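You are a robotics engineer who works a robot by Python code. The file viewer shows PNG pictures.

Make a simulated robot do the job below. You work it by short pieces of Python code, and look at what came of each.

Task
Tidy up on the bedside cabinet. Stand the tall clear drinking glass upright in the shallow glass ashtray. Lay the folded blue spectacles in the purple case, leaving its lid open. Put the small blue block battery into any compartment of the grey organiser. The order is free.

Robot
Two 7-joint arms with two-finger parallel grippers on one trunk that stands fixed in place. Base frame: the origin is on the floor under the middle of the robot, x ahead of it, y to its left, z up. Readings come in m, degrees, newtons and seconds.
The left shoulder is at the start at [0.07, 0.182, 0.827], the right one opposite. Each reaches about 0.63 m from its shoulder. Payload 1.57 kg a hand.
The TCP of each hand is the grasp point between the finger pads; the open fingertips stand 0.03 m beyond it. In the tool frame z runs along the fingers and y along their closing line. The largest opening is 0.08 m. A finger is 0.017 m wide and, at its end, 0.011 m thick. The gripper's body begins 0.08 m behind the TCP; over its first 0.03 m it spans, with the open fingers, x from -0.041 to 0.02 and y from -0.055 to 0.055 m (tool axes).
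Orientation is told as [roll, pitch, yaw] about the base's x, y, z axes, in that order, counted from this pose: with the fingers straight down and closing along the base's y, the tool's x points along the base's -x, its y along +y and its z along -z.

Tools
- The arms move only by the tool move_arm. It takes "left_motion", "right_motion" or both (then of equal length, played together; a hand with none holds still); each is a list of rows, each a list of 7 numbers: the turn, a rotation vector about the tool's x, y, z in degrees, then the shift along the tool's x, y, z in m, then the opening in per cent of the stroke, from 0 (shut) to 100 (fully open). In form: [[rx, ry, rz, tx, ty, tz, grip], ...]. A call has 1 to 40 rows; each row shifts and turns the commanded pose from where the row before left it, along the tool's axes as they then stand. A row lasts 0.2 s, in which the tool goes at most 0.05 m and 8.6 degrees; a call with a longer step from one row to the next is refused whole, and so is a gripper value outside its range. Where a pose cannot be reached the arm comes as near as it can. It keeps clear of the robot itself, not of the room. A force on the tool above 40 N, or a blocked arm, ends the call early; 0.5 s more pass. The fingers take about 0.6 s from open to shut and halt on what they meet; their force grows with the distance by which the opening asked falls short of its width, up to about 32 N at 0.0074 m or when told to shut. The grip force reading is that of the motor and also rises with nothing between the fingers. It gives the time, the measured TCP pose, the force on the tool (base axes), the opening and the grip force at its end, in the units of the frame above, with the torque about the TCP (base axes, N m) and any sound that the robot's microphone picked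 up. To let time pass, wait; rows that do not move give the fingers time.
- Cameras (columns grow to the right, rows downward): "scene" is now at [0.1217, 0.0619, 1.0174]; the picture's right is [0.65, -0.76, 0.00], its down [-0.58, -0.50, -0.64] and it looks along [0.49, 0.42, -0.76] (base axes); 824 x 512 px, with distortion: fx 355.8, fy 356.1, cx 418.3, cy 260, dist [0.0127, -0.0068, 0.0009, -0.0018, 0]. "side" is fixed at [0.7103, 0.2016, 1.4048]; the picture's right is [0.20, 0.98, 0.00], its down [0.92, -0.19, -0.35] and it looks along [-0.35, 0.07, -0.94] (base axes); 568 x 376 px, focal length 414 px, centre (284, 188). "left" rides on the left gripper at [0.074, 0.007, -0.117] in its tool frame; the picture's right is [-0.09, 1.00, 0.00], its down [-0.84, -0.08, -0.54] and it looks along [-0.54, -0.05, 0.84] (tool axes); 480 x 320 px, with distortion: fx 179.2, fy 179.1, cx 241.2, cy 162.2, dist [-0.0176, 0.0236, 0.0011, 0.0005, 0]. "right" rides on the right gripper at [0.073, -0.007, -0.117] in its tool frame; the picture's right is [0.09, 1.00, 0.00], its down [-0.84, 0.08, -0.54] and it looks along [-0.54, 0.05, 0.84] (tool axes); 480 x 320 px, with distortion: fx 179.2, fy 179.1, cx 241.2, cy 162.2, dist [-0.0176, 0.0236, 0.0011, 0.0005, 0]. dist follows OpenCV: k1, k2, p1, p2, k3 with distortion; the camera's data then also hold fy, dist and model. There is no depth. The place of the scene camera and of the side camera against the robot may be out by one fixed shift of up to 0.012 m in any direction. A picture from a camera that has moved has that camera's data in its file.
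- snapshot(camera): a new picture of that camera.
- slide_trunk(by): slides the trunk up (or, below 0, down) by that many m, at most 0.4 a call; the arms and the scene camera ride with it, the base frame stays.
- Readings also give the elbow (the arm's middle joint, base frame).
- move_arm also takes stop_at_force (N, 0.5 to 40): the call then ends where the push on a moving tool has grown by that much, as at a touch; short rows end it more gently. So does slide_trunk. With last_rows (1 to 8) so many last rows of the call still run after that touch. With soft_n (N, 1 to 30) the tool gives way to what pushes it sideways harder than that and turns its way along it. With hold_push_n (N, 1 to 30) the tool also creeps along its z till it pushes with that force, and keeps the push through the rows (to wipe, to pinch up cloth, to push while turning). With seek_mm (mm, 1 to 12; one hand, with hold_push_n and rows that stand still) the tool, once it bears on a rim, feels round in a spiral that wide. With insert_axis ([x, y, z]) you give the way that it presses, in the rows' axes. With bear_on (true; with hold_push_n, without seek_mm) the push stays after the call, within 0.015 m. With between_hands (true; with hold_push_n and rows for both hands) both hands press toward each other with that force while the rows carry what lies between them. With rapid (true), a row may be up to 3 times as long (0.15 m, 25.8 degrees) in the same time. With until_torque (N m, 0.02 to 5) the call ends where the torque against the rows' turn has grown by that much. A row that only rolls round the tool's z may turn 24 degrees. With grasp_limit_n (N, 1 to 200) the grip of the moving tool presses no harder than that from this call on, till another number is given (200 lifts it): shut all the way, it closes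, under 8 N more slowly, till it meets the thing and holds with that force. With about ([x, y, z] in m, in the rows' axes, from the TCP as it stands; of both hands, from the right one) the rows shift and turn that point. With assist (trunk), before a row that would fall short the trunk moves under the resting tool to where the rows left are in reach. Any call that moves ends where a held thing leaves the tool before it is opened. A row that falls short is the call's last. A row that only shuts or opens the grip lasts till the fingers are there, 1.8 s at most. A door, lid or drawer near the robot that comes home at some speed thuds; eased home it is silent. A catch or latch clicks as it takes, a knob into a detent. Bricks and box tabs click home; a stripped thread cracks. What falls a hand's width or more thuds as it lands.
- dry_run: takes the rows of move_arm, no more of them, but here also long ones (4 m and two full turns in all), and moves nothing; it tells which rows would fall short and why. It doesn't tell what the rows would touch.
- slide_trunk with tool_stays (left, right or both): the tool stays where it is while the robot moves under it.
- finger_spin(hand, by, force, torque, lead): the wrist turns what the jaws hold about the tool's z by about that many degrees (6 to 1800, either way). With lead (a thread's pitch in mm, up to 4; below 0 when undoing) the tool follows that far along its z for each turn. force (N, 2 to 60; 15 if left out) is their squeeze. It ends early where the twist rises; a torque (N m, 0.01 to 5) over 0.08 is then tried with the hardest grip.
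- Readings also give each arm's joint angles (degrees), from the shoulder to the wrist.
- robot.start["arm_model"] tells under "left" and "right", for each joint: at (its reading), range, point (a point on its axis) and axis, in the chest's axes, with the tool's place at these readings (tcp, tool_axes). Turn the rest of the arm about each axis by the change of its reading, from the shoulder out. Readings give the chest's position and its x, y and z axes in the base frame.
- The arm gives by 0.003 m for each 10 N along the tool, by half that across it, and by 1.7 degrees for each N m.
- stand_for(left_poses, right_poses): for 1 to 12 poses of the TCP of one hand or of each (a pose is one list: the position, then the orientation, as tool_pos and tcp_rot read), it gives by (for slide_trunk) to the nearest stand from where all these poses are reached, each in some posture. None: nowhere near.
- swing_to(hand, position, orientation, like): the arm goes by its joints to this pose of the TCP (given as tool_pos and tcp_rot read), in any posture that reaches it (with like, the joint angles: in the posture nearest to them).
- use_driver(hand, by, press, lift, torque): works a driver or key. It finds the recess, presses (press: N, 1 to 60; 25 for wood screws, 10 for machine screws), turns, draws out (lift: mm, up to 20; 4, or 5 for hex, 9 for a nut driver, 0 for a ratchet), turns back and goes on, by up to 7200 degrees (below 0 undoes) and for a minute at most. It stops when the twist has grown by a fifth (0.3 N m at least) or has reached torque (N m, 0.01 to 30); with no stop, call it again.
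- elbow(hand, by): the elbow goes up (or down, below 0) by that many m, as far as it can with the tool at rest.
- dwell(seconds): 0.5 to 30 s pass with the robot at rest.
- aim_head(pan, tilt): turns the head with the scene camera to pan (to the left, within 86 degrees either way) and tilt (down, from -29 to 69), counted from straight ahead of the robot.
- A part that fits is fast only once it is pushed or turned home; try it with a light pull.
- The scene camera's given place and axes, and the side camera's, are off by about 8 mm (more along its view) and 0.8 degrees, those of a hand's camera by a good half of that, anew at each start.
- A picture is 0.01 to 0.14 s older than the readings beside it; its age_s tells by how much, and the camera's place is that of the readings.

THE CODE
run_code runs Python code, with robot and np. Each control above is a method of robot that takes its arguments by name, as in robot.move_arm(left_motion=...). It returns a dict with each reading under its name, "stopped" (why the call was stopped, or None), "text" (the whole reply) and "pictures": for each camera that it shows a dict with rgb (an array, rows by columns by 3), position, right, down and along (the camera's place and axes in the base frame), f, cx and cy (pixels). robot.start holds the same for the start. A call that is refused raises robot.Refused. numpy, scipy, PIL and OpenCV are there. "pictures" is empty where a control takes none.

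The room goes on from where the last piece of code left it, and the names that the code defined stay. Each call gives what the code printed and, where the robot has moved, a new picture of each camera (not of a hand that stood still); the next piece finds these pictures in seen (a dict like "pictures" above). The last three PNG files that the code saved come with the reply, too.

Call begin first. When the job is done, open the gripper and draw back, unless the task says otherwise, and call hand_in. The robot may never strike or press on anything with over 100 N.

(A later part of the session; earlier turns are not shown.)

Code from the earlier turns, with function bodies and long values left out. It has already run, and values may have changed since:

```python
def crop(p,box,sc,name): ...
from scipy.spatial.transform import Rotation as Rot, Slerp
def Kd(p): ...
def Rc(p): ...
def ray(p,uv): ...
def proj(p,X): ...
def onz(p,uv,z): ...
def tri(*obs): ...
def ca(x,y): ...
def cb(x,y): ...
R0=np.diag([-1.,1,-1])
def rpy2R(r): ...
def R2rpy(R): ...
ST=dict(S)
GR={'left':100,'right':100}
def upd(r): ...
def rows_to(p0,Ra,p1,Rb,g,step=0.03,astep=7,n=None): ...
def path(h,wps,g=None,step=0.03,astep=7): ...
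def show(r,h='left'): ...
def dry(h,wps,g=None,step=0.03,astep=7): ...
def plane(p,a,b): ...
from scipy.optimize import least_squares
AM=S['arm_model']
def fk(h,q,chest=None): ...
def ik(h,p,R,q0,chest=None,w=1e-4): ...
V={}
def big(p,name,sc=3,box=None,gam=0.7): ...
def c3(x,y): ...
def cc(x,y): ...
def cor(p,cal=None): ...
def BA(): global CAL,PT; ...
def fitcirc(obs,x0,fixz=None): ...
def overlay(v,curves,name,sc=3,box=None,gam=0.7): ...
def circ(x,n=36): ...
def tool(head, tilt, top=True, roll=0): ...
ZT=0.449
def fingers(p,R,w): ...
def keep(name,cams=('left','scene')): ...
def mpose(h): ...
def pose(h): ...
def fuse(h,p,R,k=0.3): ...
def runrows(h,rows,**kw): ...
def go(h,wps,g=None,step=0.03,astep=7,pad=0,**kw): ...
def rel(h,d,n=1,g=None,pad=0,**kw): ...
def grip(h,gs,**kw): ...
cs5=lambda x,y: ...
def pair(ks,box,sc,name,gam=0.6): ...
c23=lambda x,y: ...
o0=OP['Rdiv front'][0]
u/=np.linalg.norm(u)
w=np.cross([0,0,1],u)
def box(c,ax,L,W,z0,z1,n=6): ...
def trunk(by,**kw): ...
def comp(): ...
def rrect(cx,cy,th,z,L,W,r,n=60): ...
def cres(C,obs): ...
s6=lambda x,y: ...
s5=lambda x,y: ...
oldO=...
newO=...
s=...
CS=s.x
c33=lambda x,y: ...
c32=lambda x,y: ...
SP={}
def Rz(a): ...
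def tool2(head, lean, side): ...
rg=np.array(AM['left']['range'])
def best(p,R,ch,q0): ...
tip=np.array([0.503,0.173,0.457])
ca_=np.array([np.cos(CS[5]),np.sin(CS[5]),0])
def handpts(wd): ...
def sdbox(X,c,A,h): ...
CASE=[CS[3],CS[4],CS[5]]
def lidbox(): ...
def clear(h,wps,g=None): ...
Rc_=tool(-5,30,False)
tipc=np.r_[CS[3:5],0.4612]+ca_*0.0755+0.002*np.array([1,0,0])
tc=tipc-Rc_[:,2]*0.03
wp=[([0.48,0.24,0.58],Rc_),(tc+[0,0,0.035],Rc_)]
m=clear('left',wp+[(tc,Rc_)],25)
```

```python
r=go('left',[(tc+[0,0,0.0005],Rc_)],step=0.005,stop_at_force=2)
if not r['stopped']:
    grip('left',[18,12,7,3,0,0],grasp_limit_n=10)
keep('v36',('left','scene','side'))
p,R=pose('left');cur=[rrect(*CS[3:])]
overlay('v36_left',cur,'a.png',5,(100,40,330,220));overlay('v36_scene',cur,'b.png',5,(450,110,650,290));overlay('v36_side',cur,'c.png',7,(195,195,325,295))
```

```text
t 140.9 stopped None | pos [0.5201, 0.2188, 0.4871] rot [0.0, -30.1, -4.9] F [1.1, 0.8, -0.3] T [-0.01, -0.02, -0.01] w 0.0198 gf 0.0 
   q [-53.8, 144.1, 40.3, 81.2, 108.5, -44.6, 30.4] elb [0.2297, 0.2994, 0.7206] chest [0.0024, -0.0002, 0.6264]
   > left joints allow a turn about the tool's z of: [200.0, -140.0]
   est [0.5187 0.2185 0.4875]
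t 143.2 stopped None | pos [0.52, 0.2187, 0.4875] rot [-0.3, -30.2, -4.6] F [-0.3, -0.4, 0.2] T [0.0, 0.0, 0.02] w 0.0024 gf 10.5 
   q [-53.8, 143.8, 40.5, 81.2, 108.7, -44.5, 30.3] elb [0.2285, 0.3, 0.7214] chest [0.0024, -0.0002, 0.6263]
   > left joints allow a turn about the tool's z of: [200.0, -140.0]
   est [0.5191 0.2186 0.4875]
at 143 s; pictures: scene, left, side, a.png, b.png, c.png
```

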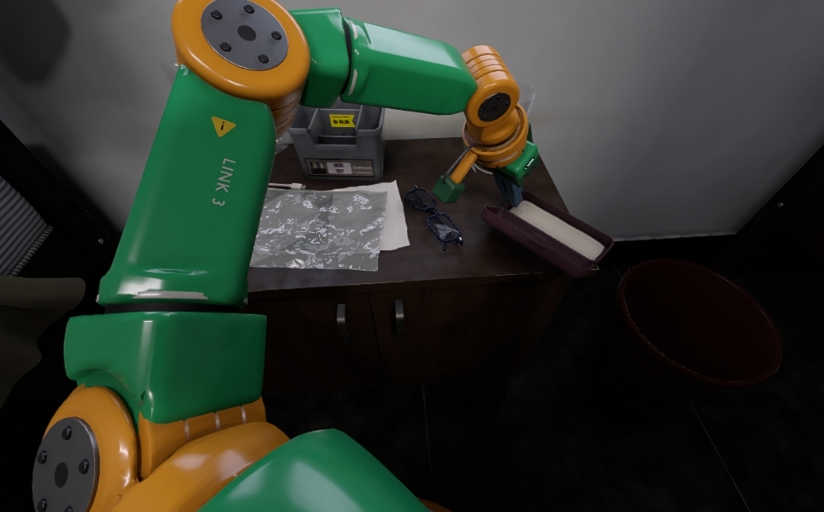

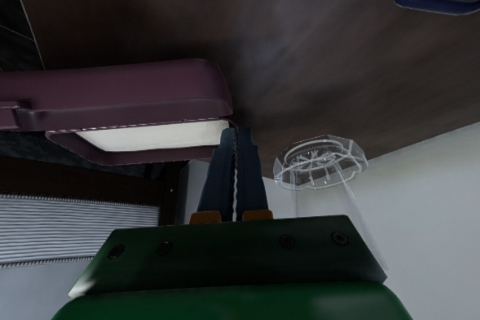

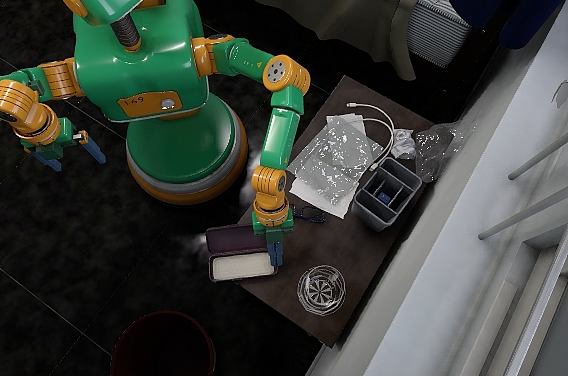

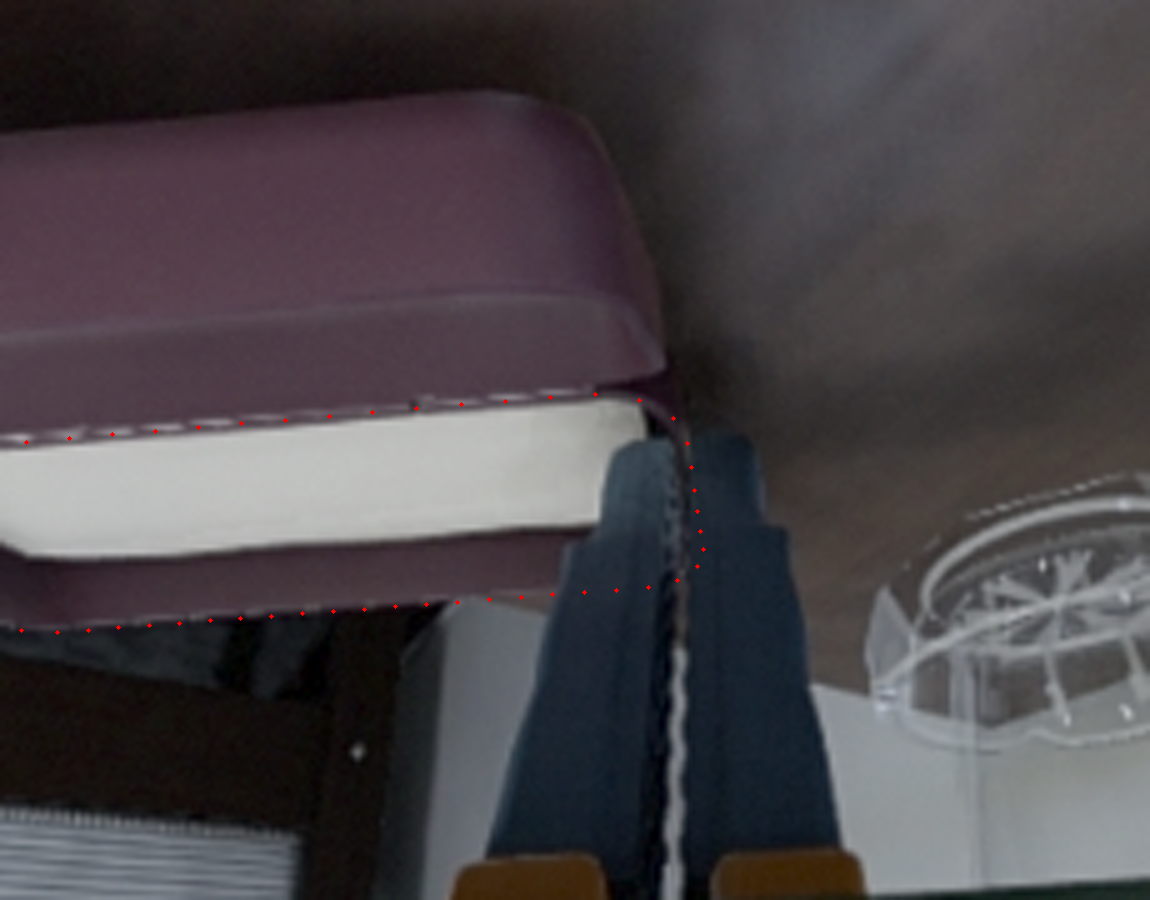

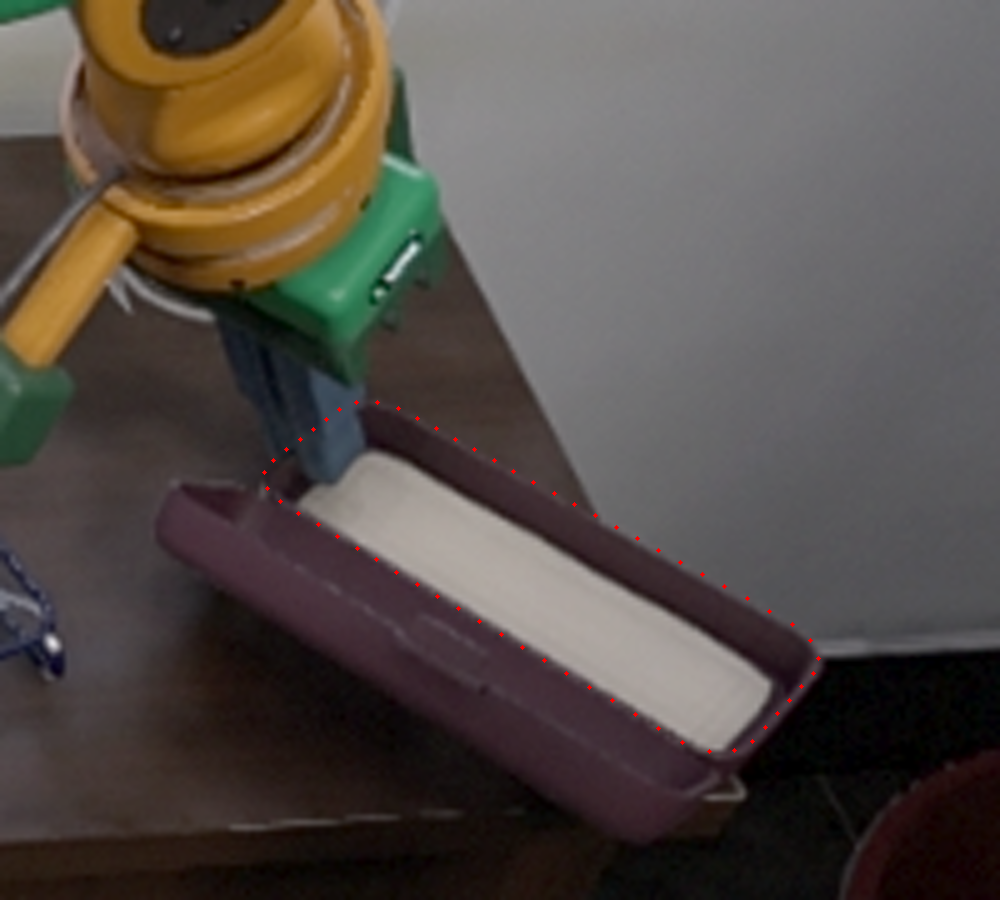

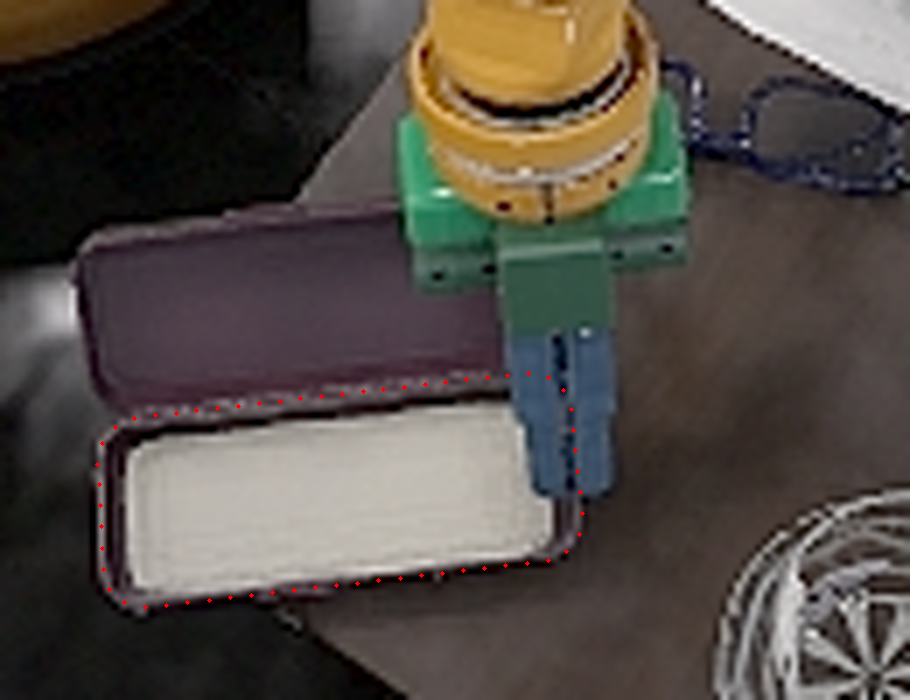

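```python
p,R=pose('left')
r=go('left',[(p+[-0.008,0.020,0],R),(p+[-0.022,0.029,0],Rz(-1)@R)],step=0.004,stop_at_force=4)
if not r['stopped']:
    grip('left',[8,15,22,22])
    rel('left',[-0.005,0,0.05],n=6)
keep('v37',('left','scene','side'))
cur=[rrect(*CS[:3],*CS[6:])]
overlay('v37_left',cur,'a.png',4,(60,20,330,220));overlay('v37_scene',cur,'b.png',5,(420,110,620,290));overlay('v37_side',cur,'c.png',7,(195,195,325,295))
```

```text
t 145.8 stopped None | pos [0.4968, 0.247, 0.4881] rot [-0.4, -30.1, -5.5] F [0.3, -0.6, 0.5] T [0.0, -0.02, -0.01] w 0.0024 gf 11.0 
   q [-48.9, 135.1, 37.6, 88.6, 105.9, -44.3, 27.6] elb [0.2068, 0.3256, 0.7197] chest [0.0023, -0.0001, 0.6263]
   > left joints allow a turn about the tool's z of: [200.0, -150.0]
   est [0.497  0.2474 0.4877]
t 147.4 stopped None | pos [0.4972, 0.2473, 0.4882] rot [0.0, -30.3, -5.8] F [-0.1, -0.2, -0.4] T [-0.01, 0.0, -0.03] w 0.0177 gf 0.1 
   q [-48.8, 135.2, 37.4, 88.7, 105.5, -44.1, 27.9] elb [0.2068, 0.3256, 0.7197] chest [0.0022, -0.0001, 0.6264]
   > left joints allow a turn about the tool's z of: [200.0, -150.0]
   est [0.4971 0.2474 0.4878]
t 149.0 stopped None | pos [0.4909, 0.249, 0.5384] rot [0.0, -30.3, -5.8] F [0.7, 0.1, 0.2] T [0.02, 0.02, 0.0] w 0.0177 gf 0.1 
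   q [-42.1, 134.9, 40.3, 86.6, 110.8, -53.4, 23.5] elb [0.1915, 0.3264, 0.7381] chest [0.0021, -0.0001, 0.6263]
   > left joints allow a turn about the tool's z of: [200.0, -160.0]
   est [0.4917 0.2479 0.538 ]
at 149 s; pictures: scene, left, side, a.png, b.png, c.png
```

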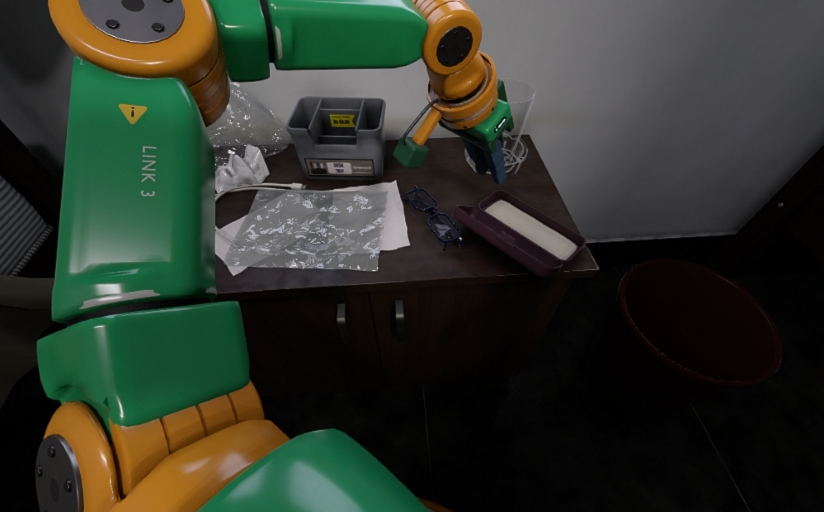

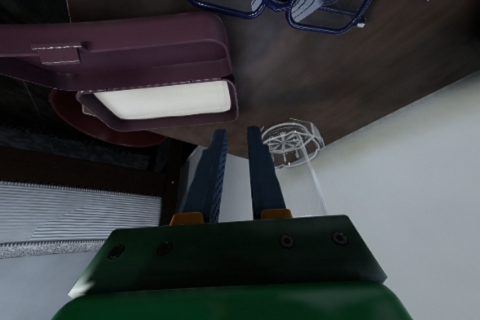

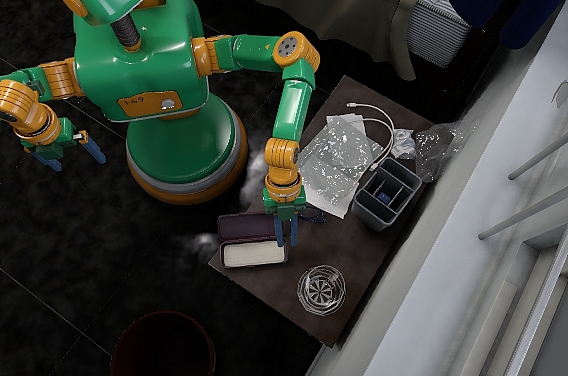

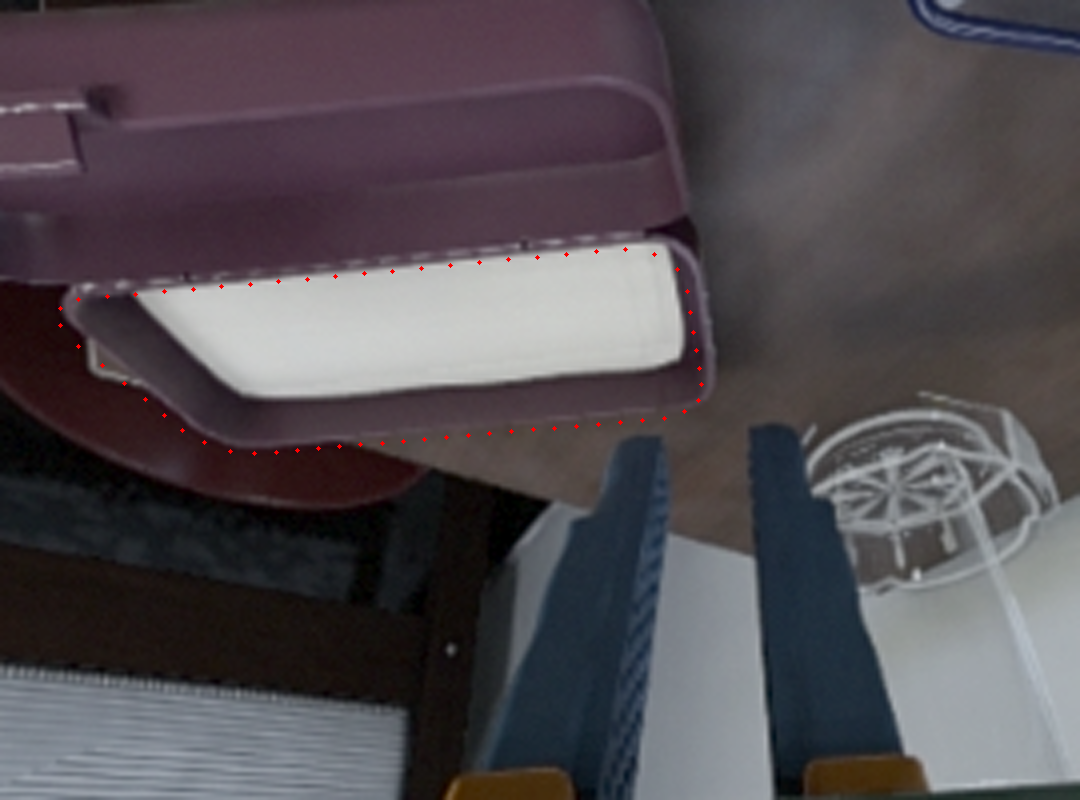

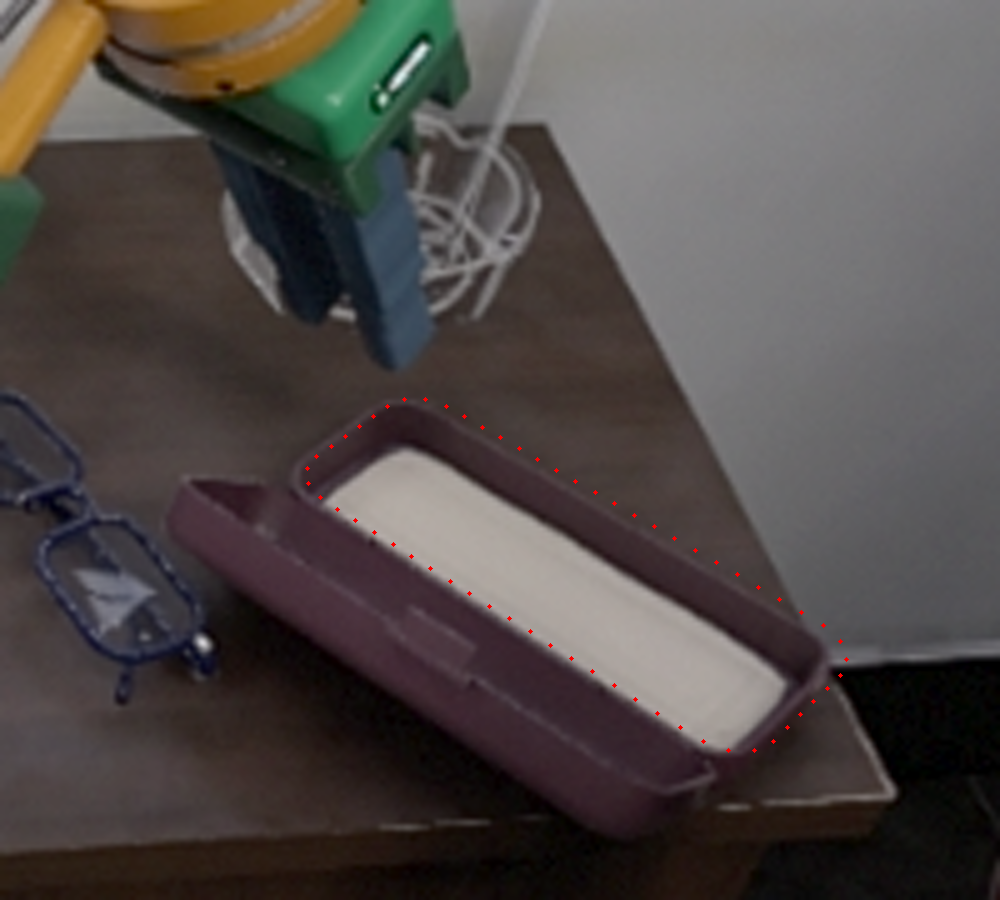

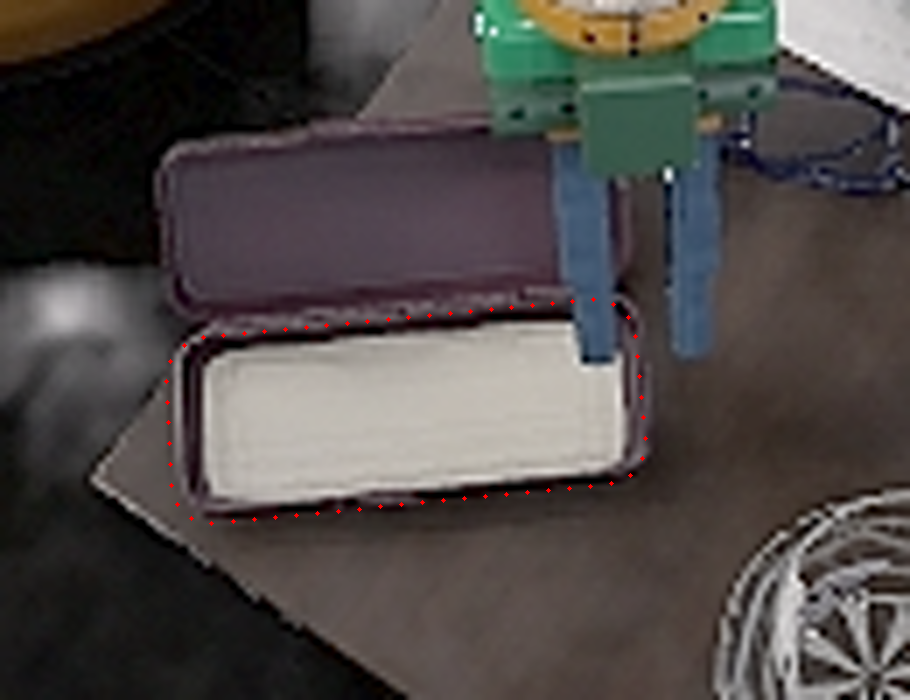

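```python
CASE=[0.5012,0.1697,np.radians(84.2)]
c16=lambda x,y:(360+x/4-.5,30+y/4-.5)
RL={'v33_left':(c33,[(585,102),(690,124),(738,180),(735,230),(690,273),(570,257),(522,190),(528,140),(724,145),(720,260)]),
'v32_left':(c32,[(350,450),(470,440),(560,510),(570,560),(480,612),(277,510),(530,462)]),
'v3_left':(c3,[(660,312),(705,306),(748,345),(690,386),(627,350)]),
'v4_left':(c3,[(724,240),(731,300),(633,240),(642,290),(675,195),(700,338)]),'v5_left':(c3,[(720,409),(660,385)]),
'v16_scene':(c16,[(280,650),(325,610),(385,650),(416,700)])}
LL={'v33_left':(c33,[(875,160),(965,173),(1003,215),(990,268),(930,310),(835,298),(797,255),(812,195),(835,168),(806,285)]),
'v32_left':(c32,[(740,413),(880,394),(658,480),(658,530),(740,587),(830,576),(950,445),(680,435)]),
'v3_left':(c3,[(830,288),(880,280),(789,330),(830,366),(880,358),(915,310)]),
'v4_left':(c3,[(705,376),(748,425),(673,430),(720,477)]),'v5_left':(c3,[(628,400),(570,374)]),
'v16_scene':(c16,[(186,540),(280,540),(312,575),(270,602),(215,582)])}
def lens(x,sg,n=400):
    cx,cy,th,z,ks,kt,wr,d,L,W,r=x
    c=rrect(sg*d,0,0,0,L,W,r,n);s_,t_=c[:,0],c[:,1]
    return np.c_[cx+np.cos(th)*s_+np.sin(th)*t_,cy+np.sin(th)*s_-np.cos(th)*t_,z+ks*s_+kt*t_-wr*(np.abs(s_)-d)]
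s=least_squares(lambda x:np.r_[cres(lens(x,-1),RL),cres(lens(x,1),LL)],[0.425,0.29,1.2,0.464,0.01,0.05,0.02,0.032,0.05,0.035,0.01],x_scale=[.01,.01,.1,.01,.1,.1,.1,.01,.01,.01,.01],diff_step=1e-3)
SX=s.x;print(SX,np.degrees(SX[2]),np.sqrt(np.mean(s.fun**2)))
es=np.array([np.cos(SX[2]),np.sin(SX[2]),0]);et=np.array([es[1],-es[0],0]);sc=np.array([SX[0],SX[1],SX[3]])
for k,X in SP.items(): print(k,round((X-sc)@es,4),round((X-sc)@et,4),round(X[2],4))
cur=[lens(SX,-1,40),lens(SX,1,40)]
overlay('v33_left',cur,'a.png',8,(190,30,345,110));overlay('v26_left',cur,'b.png',7,(235,60,405,160));overlay('v37_scene',cur,'c.png',10,(395,175,475,260))
```

```text
[0.4267 0.2906 1.2045 0.463  0.0082 0.0475 0.0779 0.0338 0.0512 0.0324 0.0122] 69.01320315137772 0.8600848511435051
tipR -0.0596 -0.0133 0.4475
tipL 0.0611 -0.0116 0.4408
bridge -0.0012 0.0074 0.468
hingeR -0.0661 0.0088 0.4588
hingeL 0.0656 0.0088 0.4612
at 149 s; pictures: a.png, b.png, c.png
```

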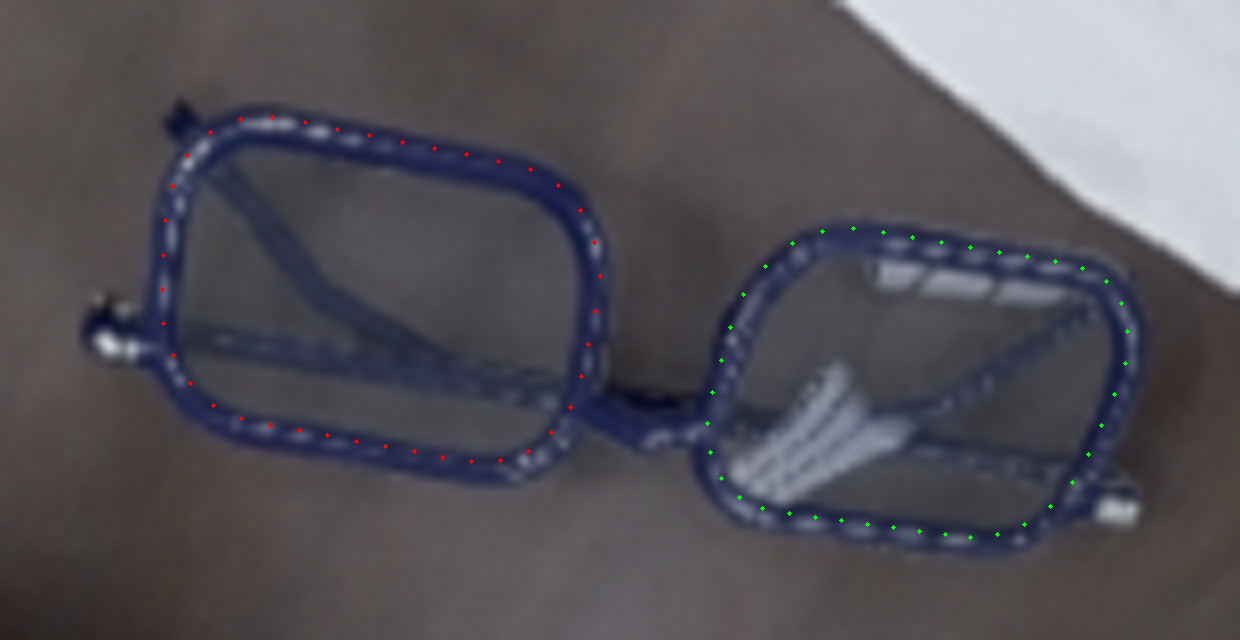

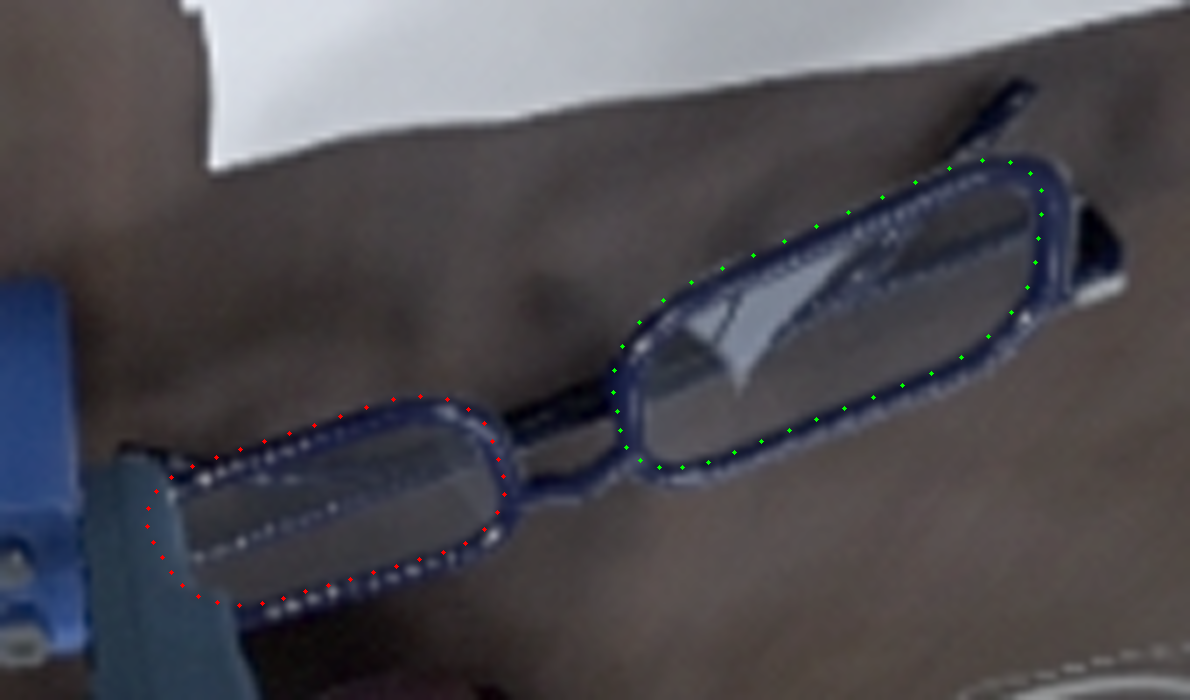

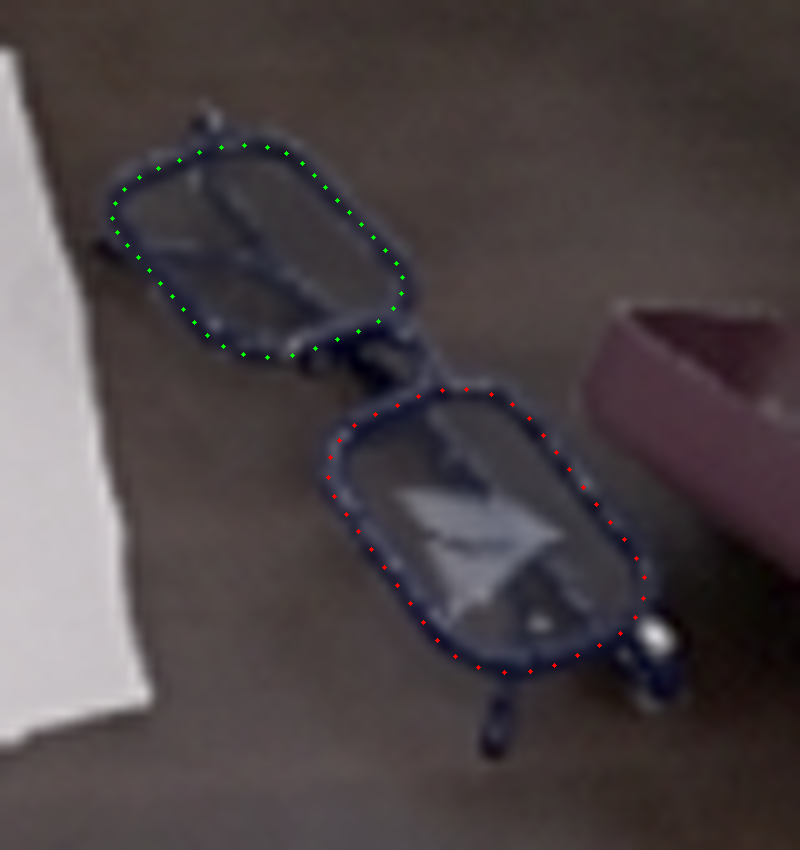

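```python
hs=np.degrees(SX[2])-90
Rs=tool2(hs,7,10)
gp=np.r_[SX[:2],0.465]+et*0.002
ts_=gp+Rs[:,2]*(0.0077-0.03);print(ts_,ts_+Rs[:,2]*0.03)
Rpl=tool2(84.2-90,22,10)
tpl=np.array([0.503,0.1697,0.472])+Rpl[:,2]*(0.0077-0.03)
wp=[([0.46,0.28,0.57],tool2(-10,18,5)@Rot.from_euler('z',60,degrees=True).as_matrix()),([0.425,0.295,0.56],Rs),(ts_+[0,0,0.03],Rs)]
print([R2rpy(x[1]) for x in wp],ST['left_tcp_rot'])
m=clear('left',wp+[(ts_,Rs)],47)
dry('left',wp+[(ts_,Rs),(ts_+[0,0,0.07],Rs),(tpl+[0,0,0.06],Rpl),(tpl-[0,0,0.004],Rpl)],47,astep=8)
```

```text
[0.4274 0.2945 0.4868] [0.4289 0.2883 0.4575]
[array([-13.4333, -13.0718,  20.7536]), array([-7.1069,  9.9247, 67.7822]), array([-7.1069,  9.9247, 67.7822])] [0.0, -30.3, -5.8]
clearance {'lid': 0.0169, 'org': 0.0522, 'glass': 0.0498, 'table': 0.0034}
every row is in reach
at 149 s; pictures: scene, side
```

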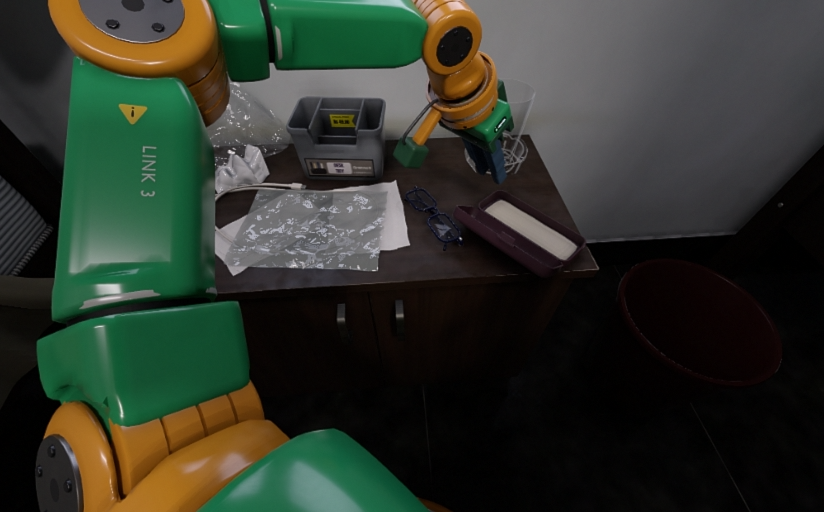

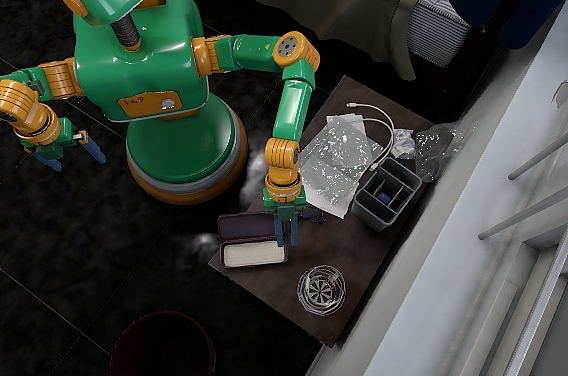

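```python
go('left',wp,g=47,step=0.015,astep=5)
keep('v38',('left','scene','side'))
p,R=pose('left');cur=[lens(SX,-1,40),lens(SX,1,40),fingers(p,R,0.0376)]
overlay('v38_left',cur,'a.png',6,(150,20,330,200));overlay('v38_scene',cur,'b.png',8,(380,140,500,260))
```

```text
t 153.6 stopped None | pos [0.4258, 0.2937, 0.5161] rot [-7.1, 10.0, 67.8] F [0.2, 0.3, -0.5] T [-0.02, 0.01, 0.01] w 0.0379 gf 0.1 
   q [-51.4, 136.8, 38.5, 57.4, 136.6, -84.5, 68.3] elb [0.2157, 0.3228, 0.7166] chest [0.002, 0.0002, 0.6266]
   > left joints allow a turn about the tool's z of: [240.0, -110.0]
   est [0.4269 0.2942 0.5166]
at 154 s; pictures: scene, left, side, a.png, b.png
```

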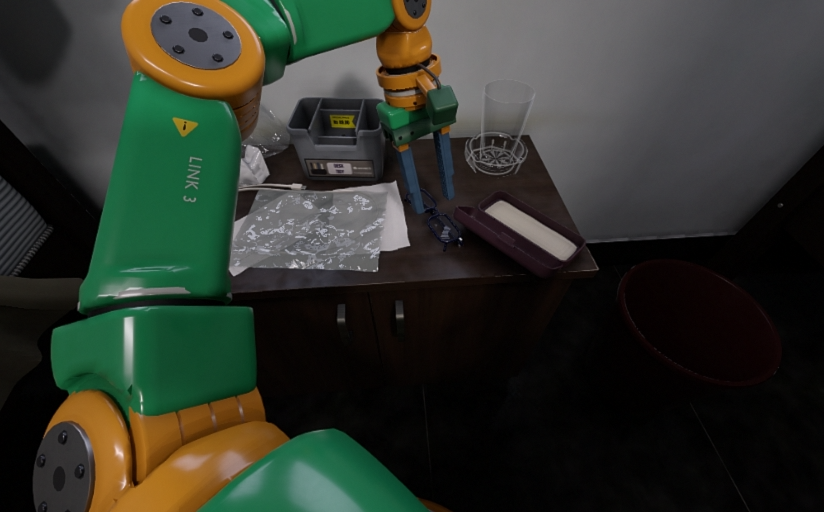

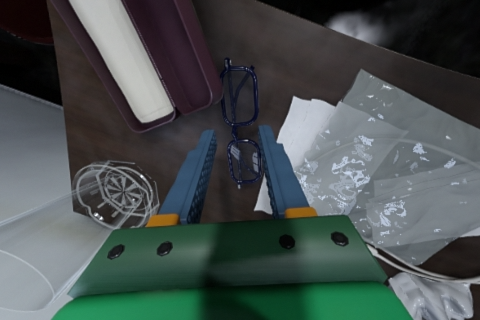

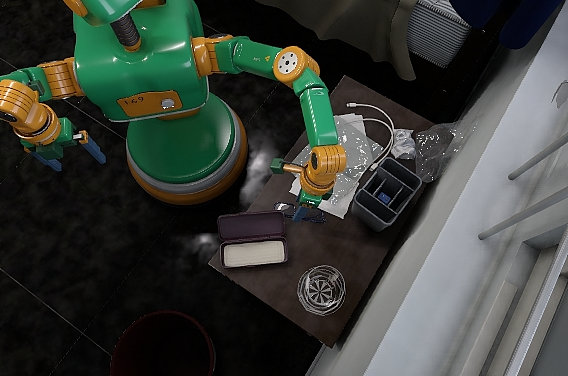

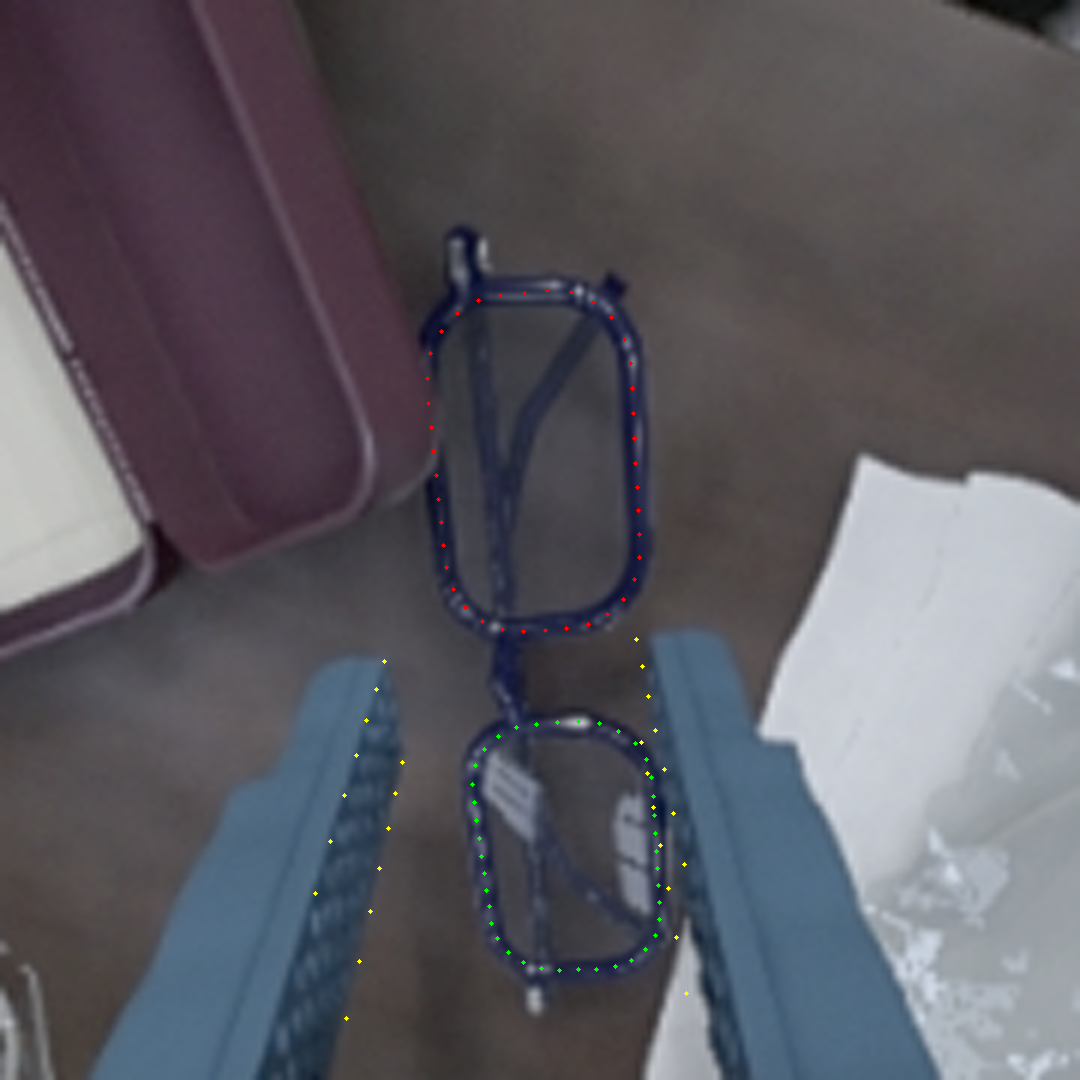

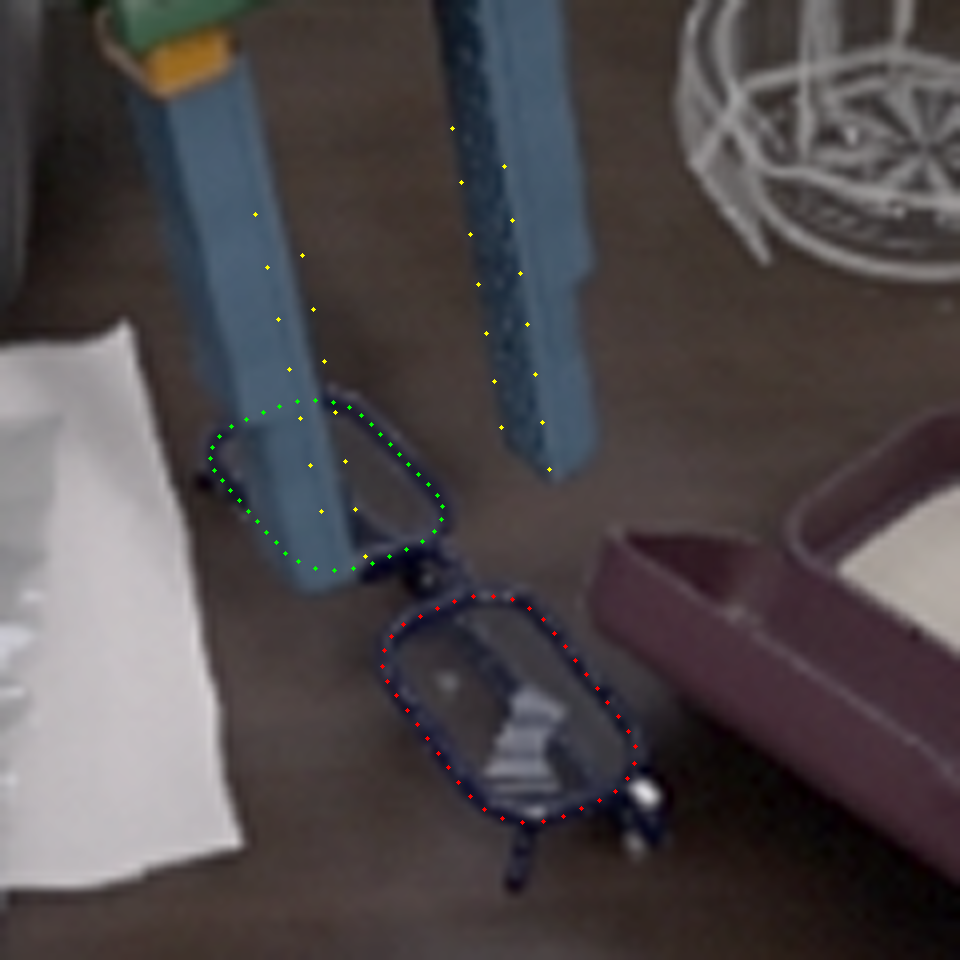

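```python
r=go('left',[(ts_-Rs[:,1]*0.0005,Rs)],step=0.004,stop_at_force=2)
keep('v39',('left','scene'))
p,R=pose('left');cur=[lens(SX,-1,40),lens(SX,1,40)]
overlay('v39_left',cur,'a.png',6,(150,30,330,210));overlay('v39_scene',cur,'b.png',8,(380,150,500,270))
```

```text
t 155.5 stopped None | pos [0.429, 0.2946, 0.4872] rot [-7.1, 10.0, 67.8] F [-0.6, 0.5, -0.7] T [0.02, -0.01, 0.01] w 0.0379 gf 0.0 
   q [-54.6, 135.5, 38.1, 60.2, 135.9, -79.2, 68.4] elb [0.2173, 0.3257, 0.7102] chest [0.0021, 0.0002, 0.6266]
   > left joints allow a turn about the tool's z of: [240.0, -110.0]
   est [0.4282 0.2944 0.487 ]
at 156 s; pictures: scene, left, side, a.png, b.png
```

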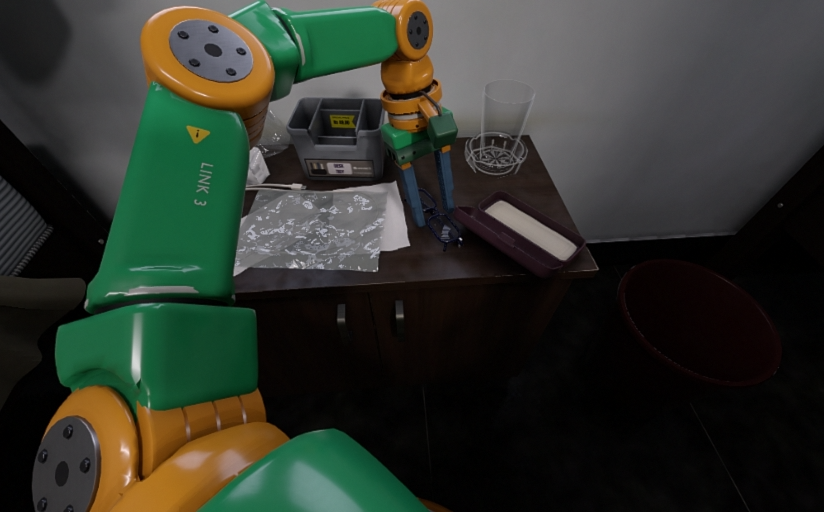

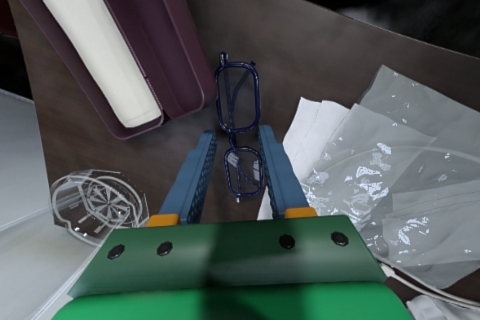

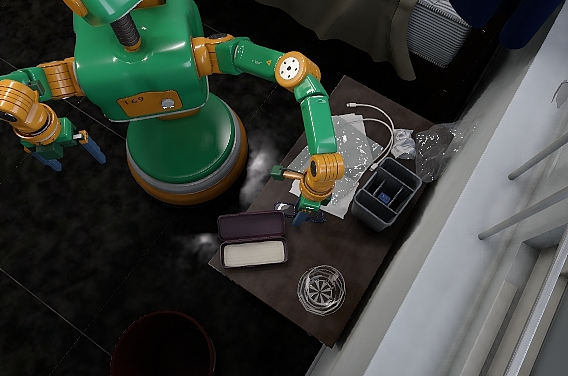

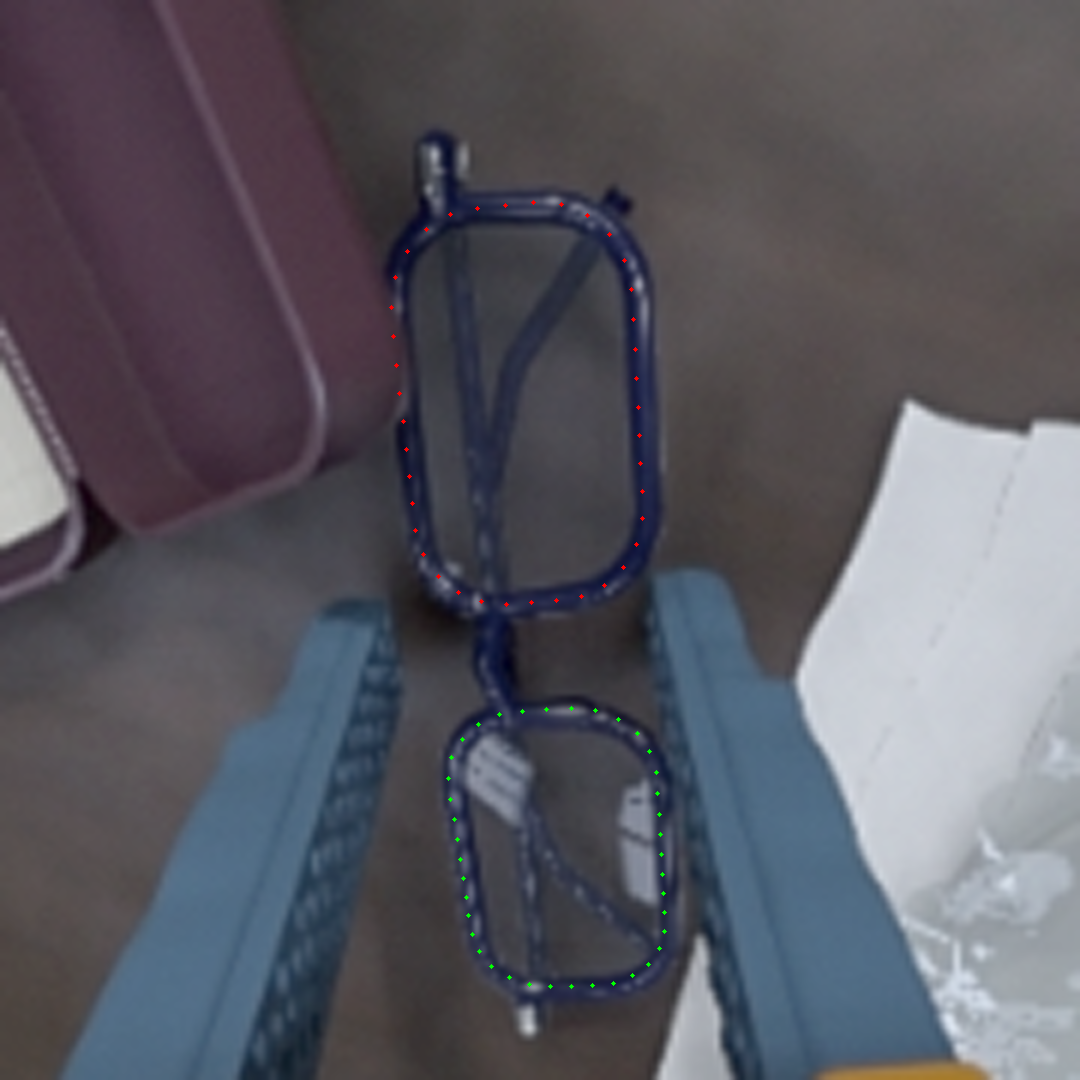

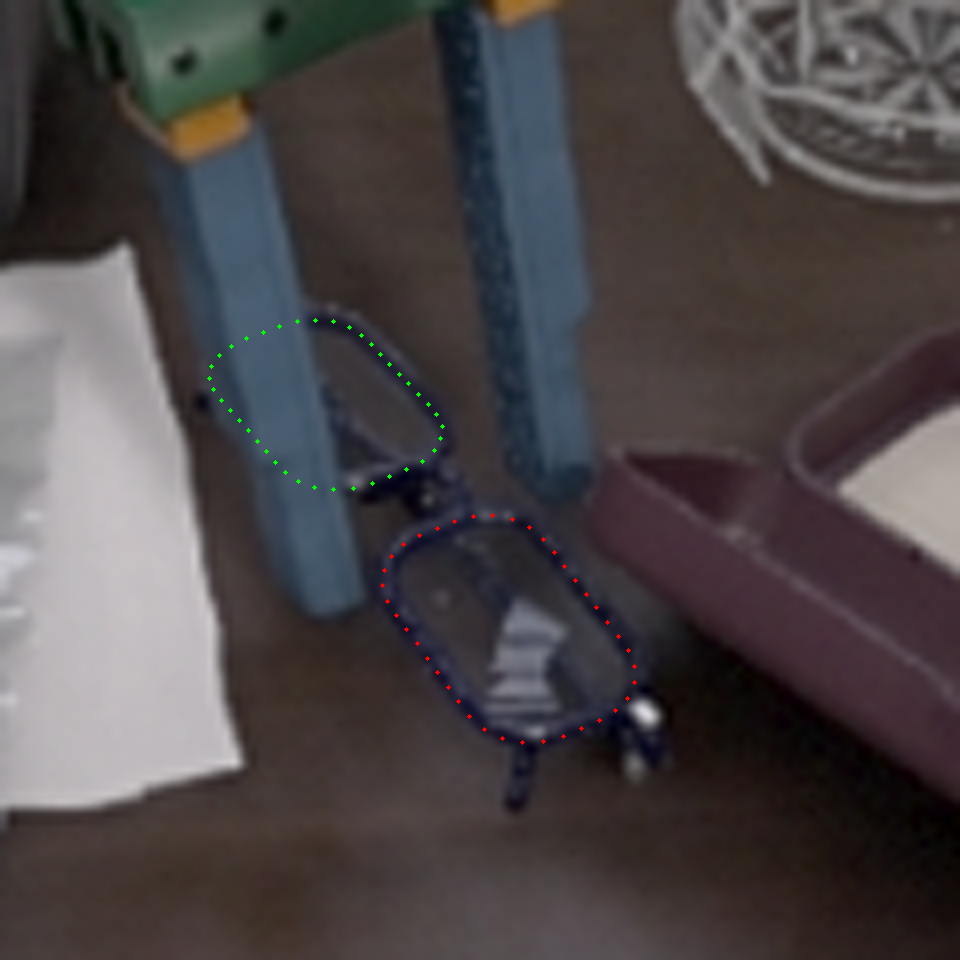

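```python
grip('left',[42,37,32,27,22,17,12,6,0,0,0],grasp_limit_n=7)
keep('v40',('left','scene'))
overlay('v40_left',cur,'a.png',6,(150,30,330,210));overlay('v40_scene',cur,'b.png',8,(380,150,500,270))
```

```text
t 158.9 stopped None | pos [0.4298, 0.2948, 0.4883] rot [-6.9, 10.3, 67.8] F [0.1, -0.1, 1.7] T [-0.03, 0.03, 0.04] w 0.0174 gf 4.5 
   q [-54.9, 135.7, 38.2, 59.4, 136.1, -79.7, 68.0] elb [0.2186, 0.3259, 0.7093] chest [0.002, 0.0001, 0.6266]
   > left joints allow a turn about the tool's z of: [240.0, -110.0]
   est [0.4287 0.2945 0.4874]
at 159 s; pictures: scene, left, side, a.png, b.png
```

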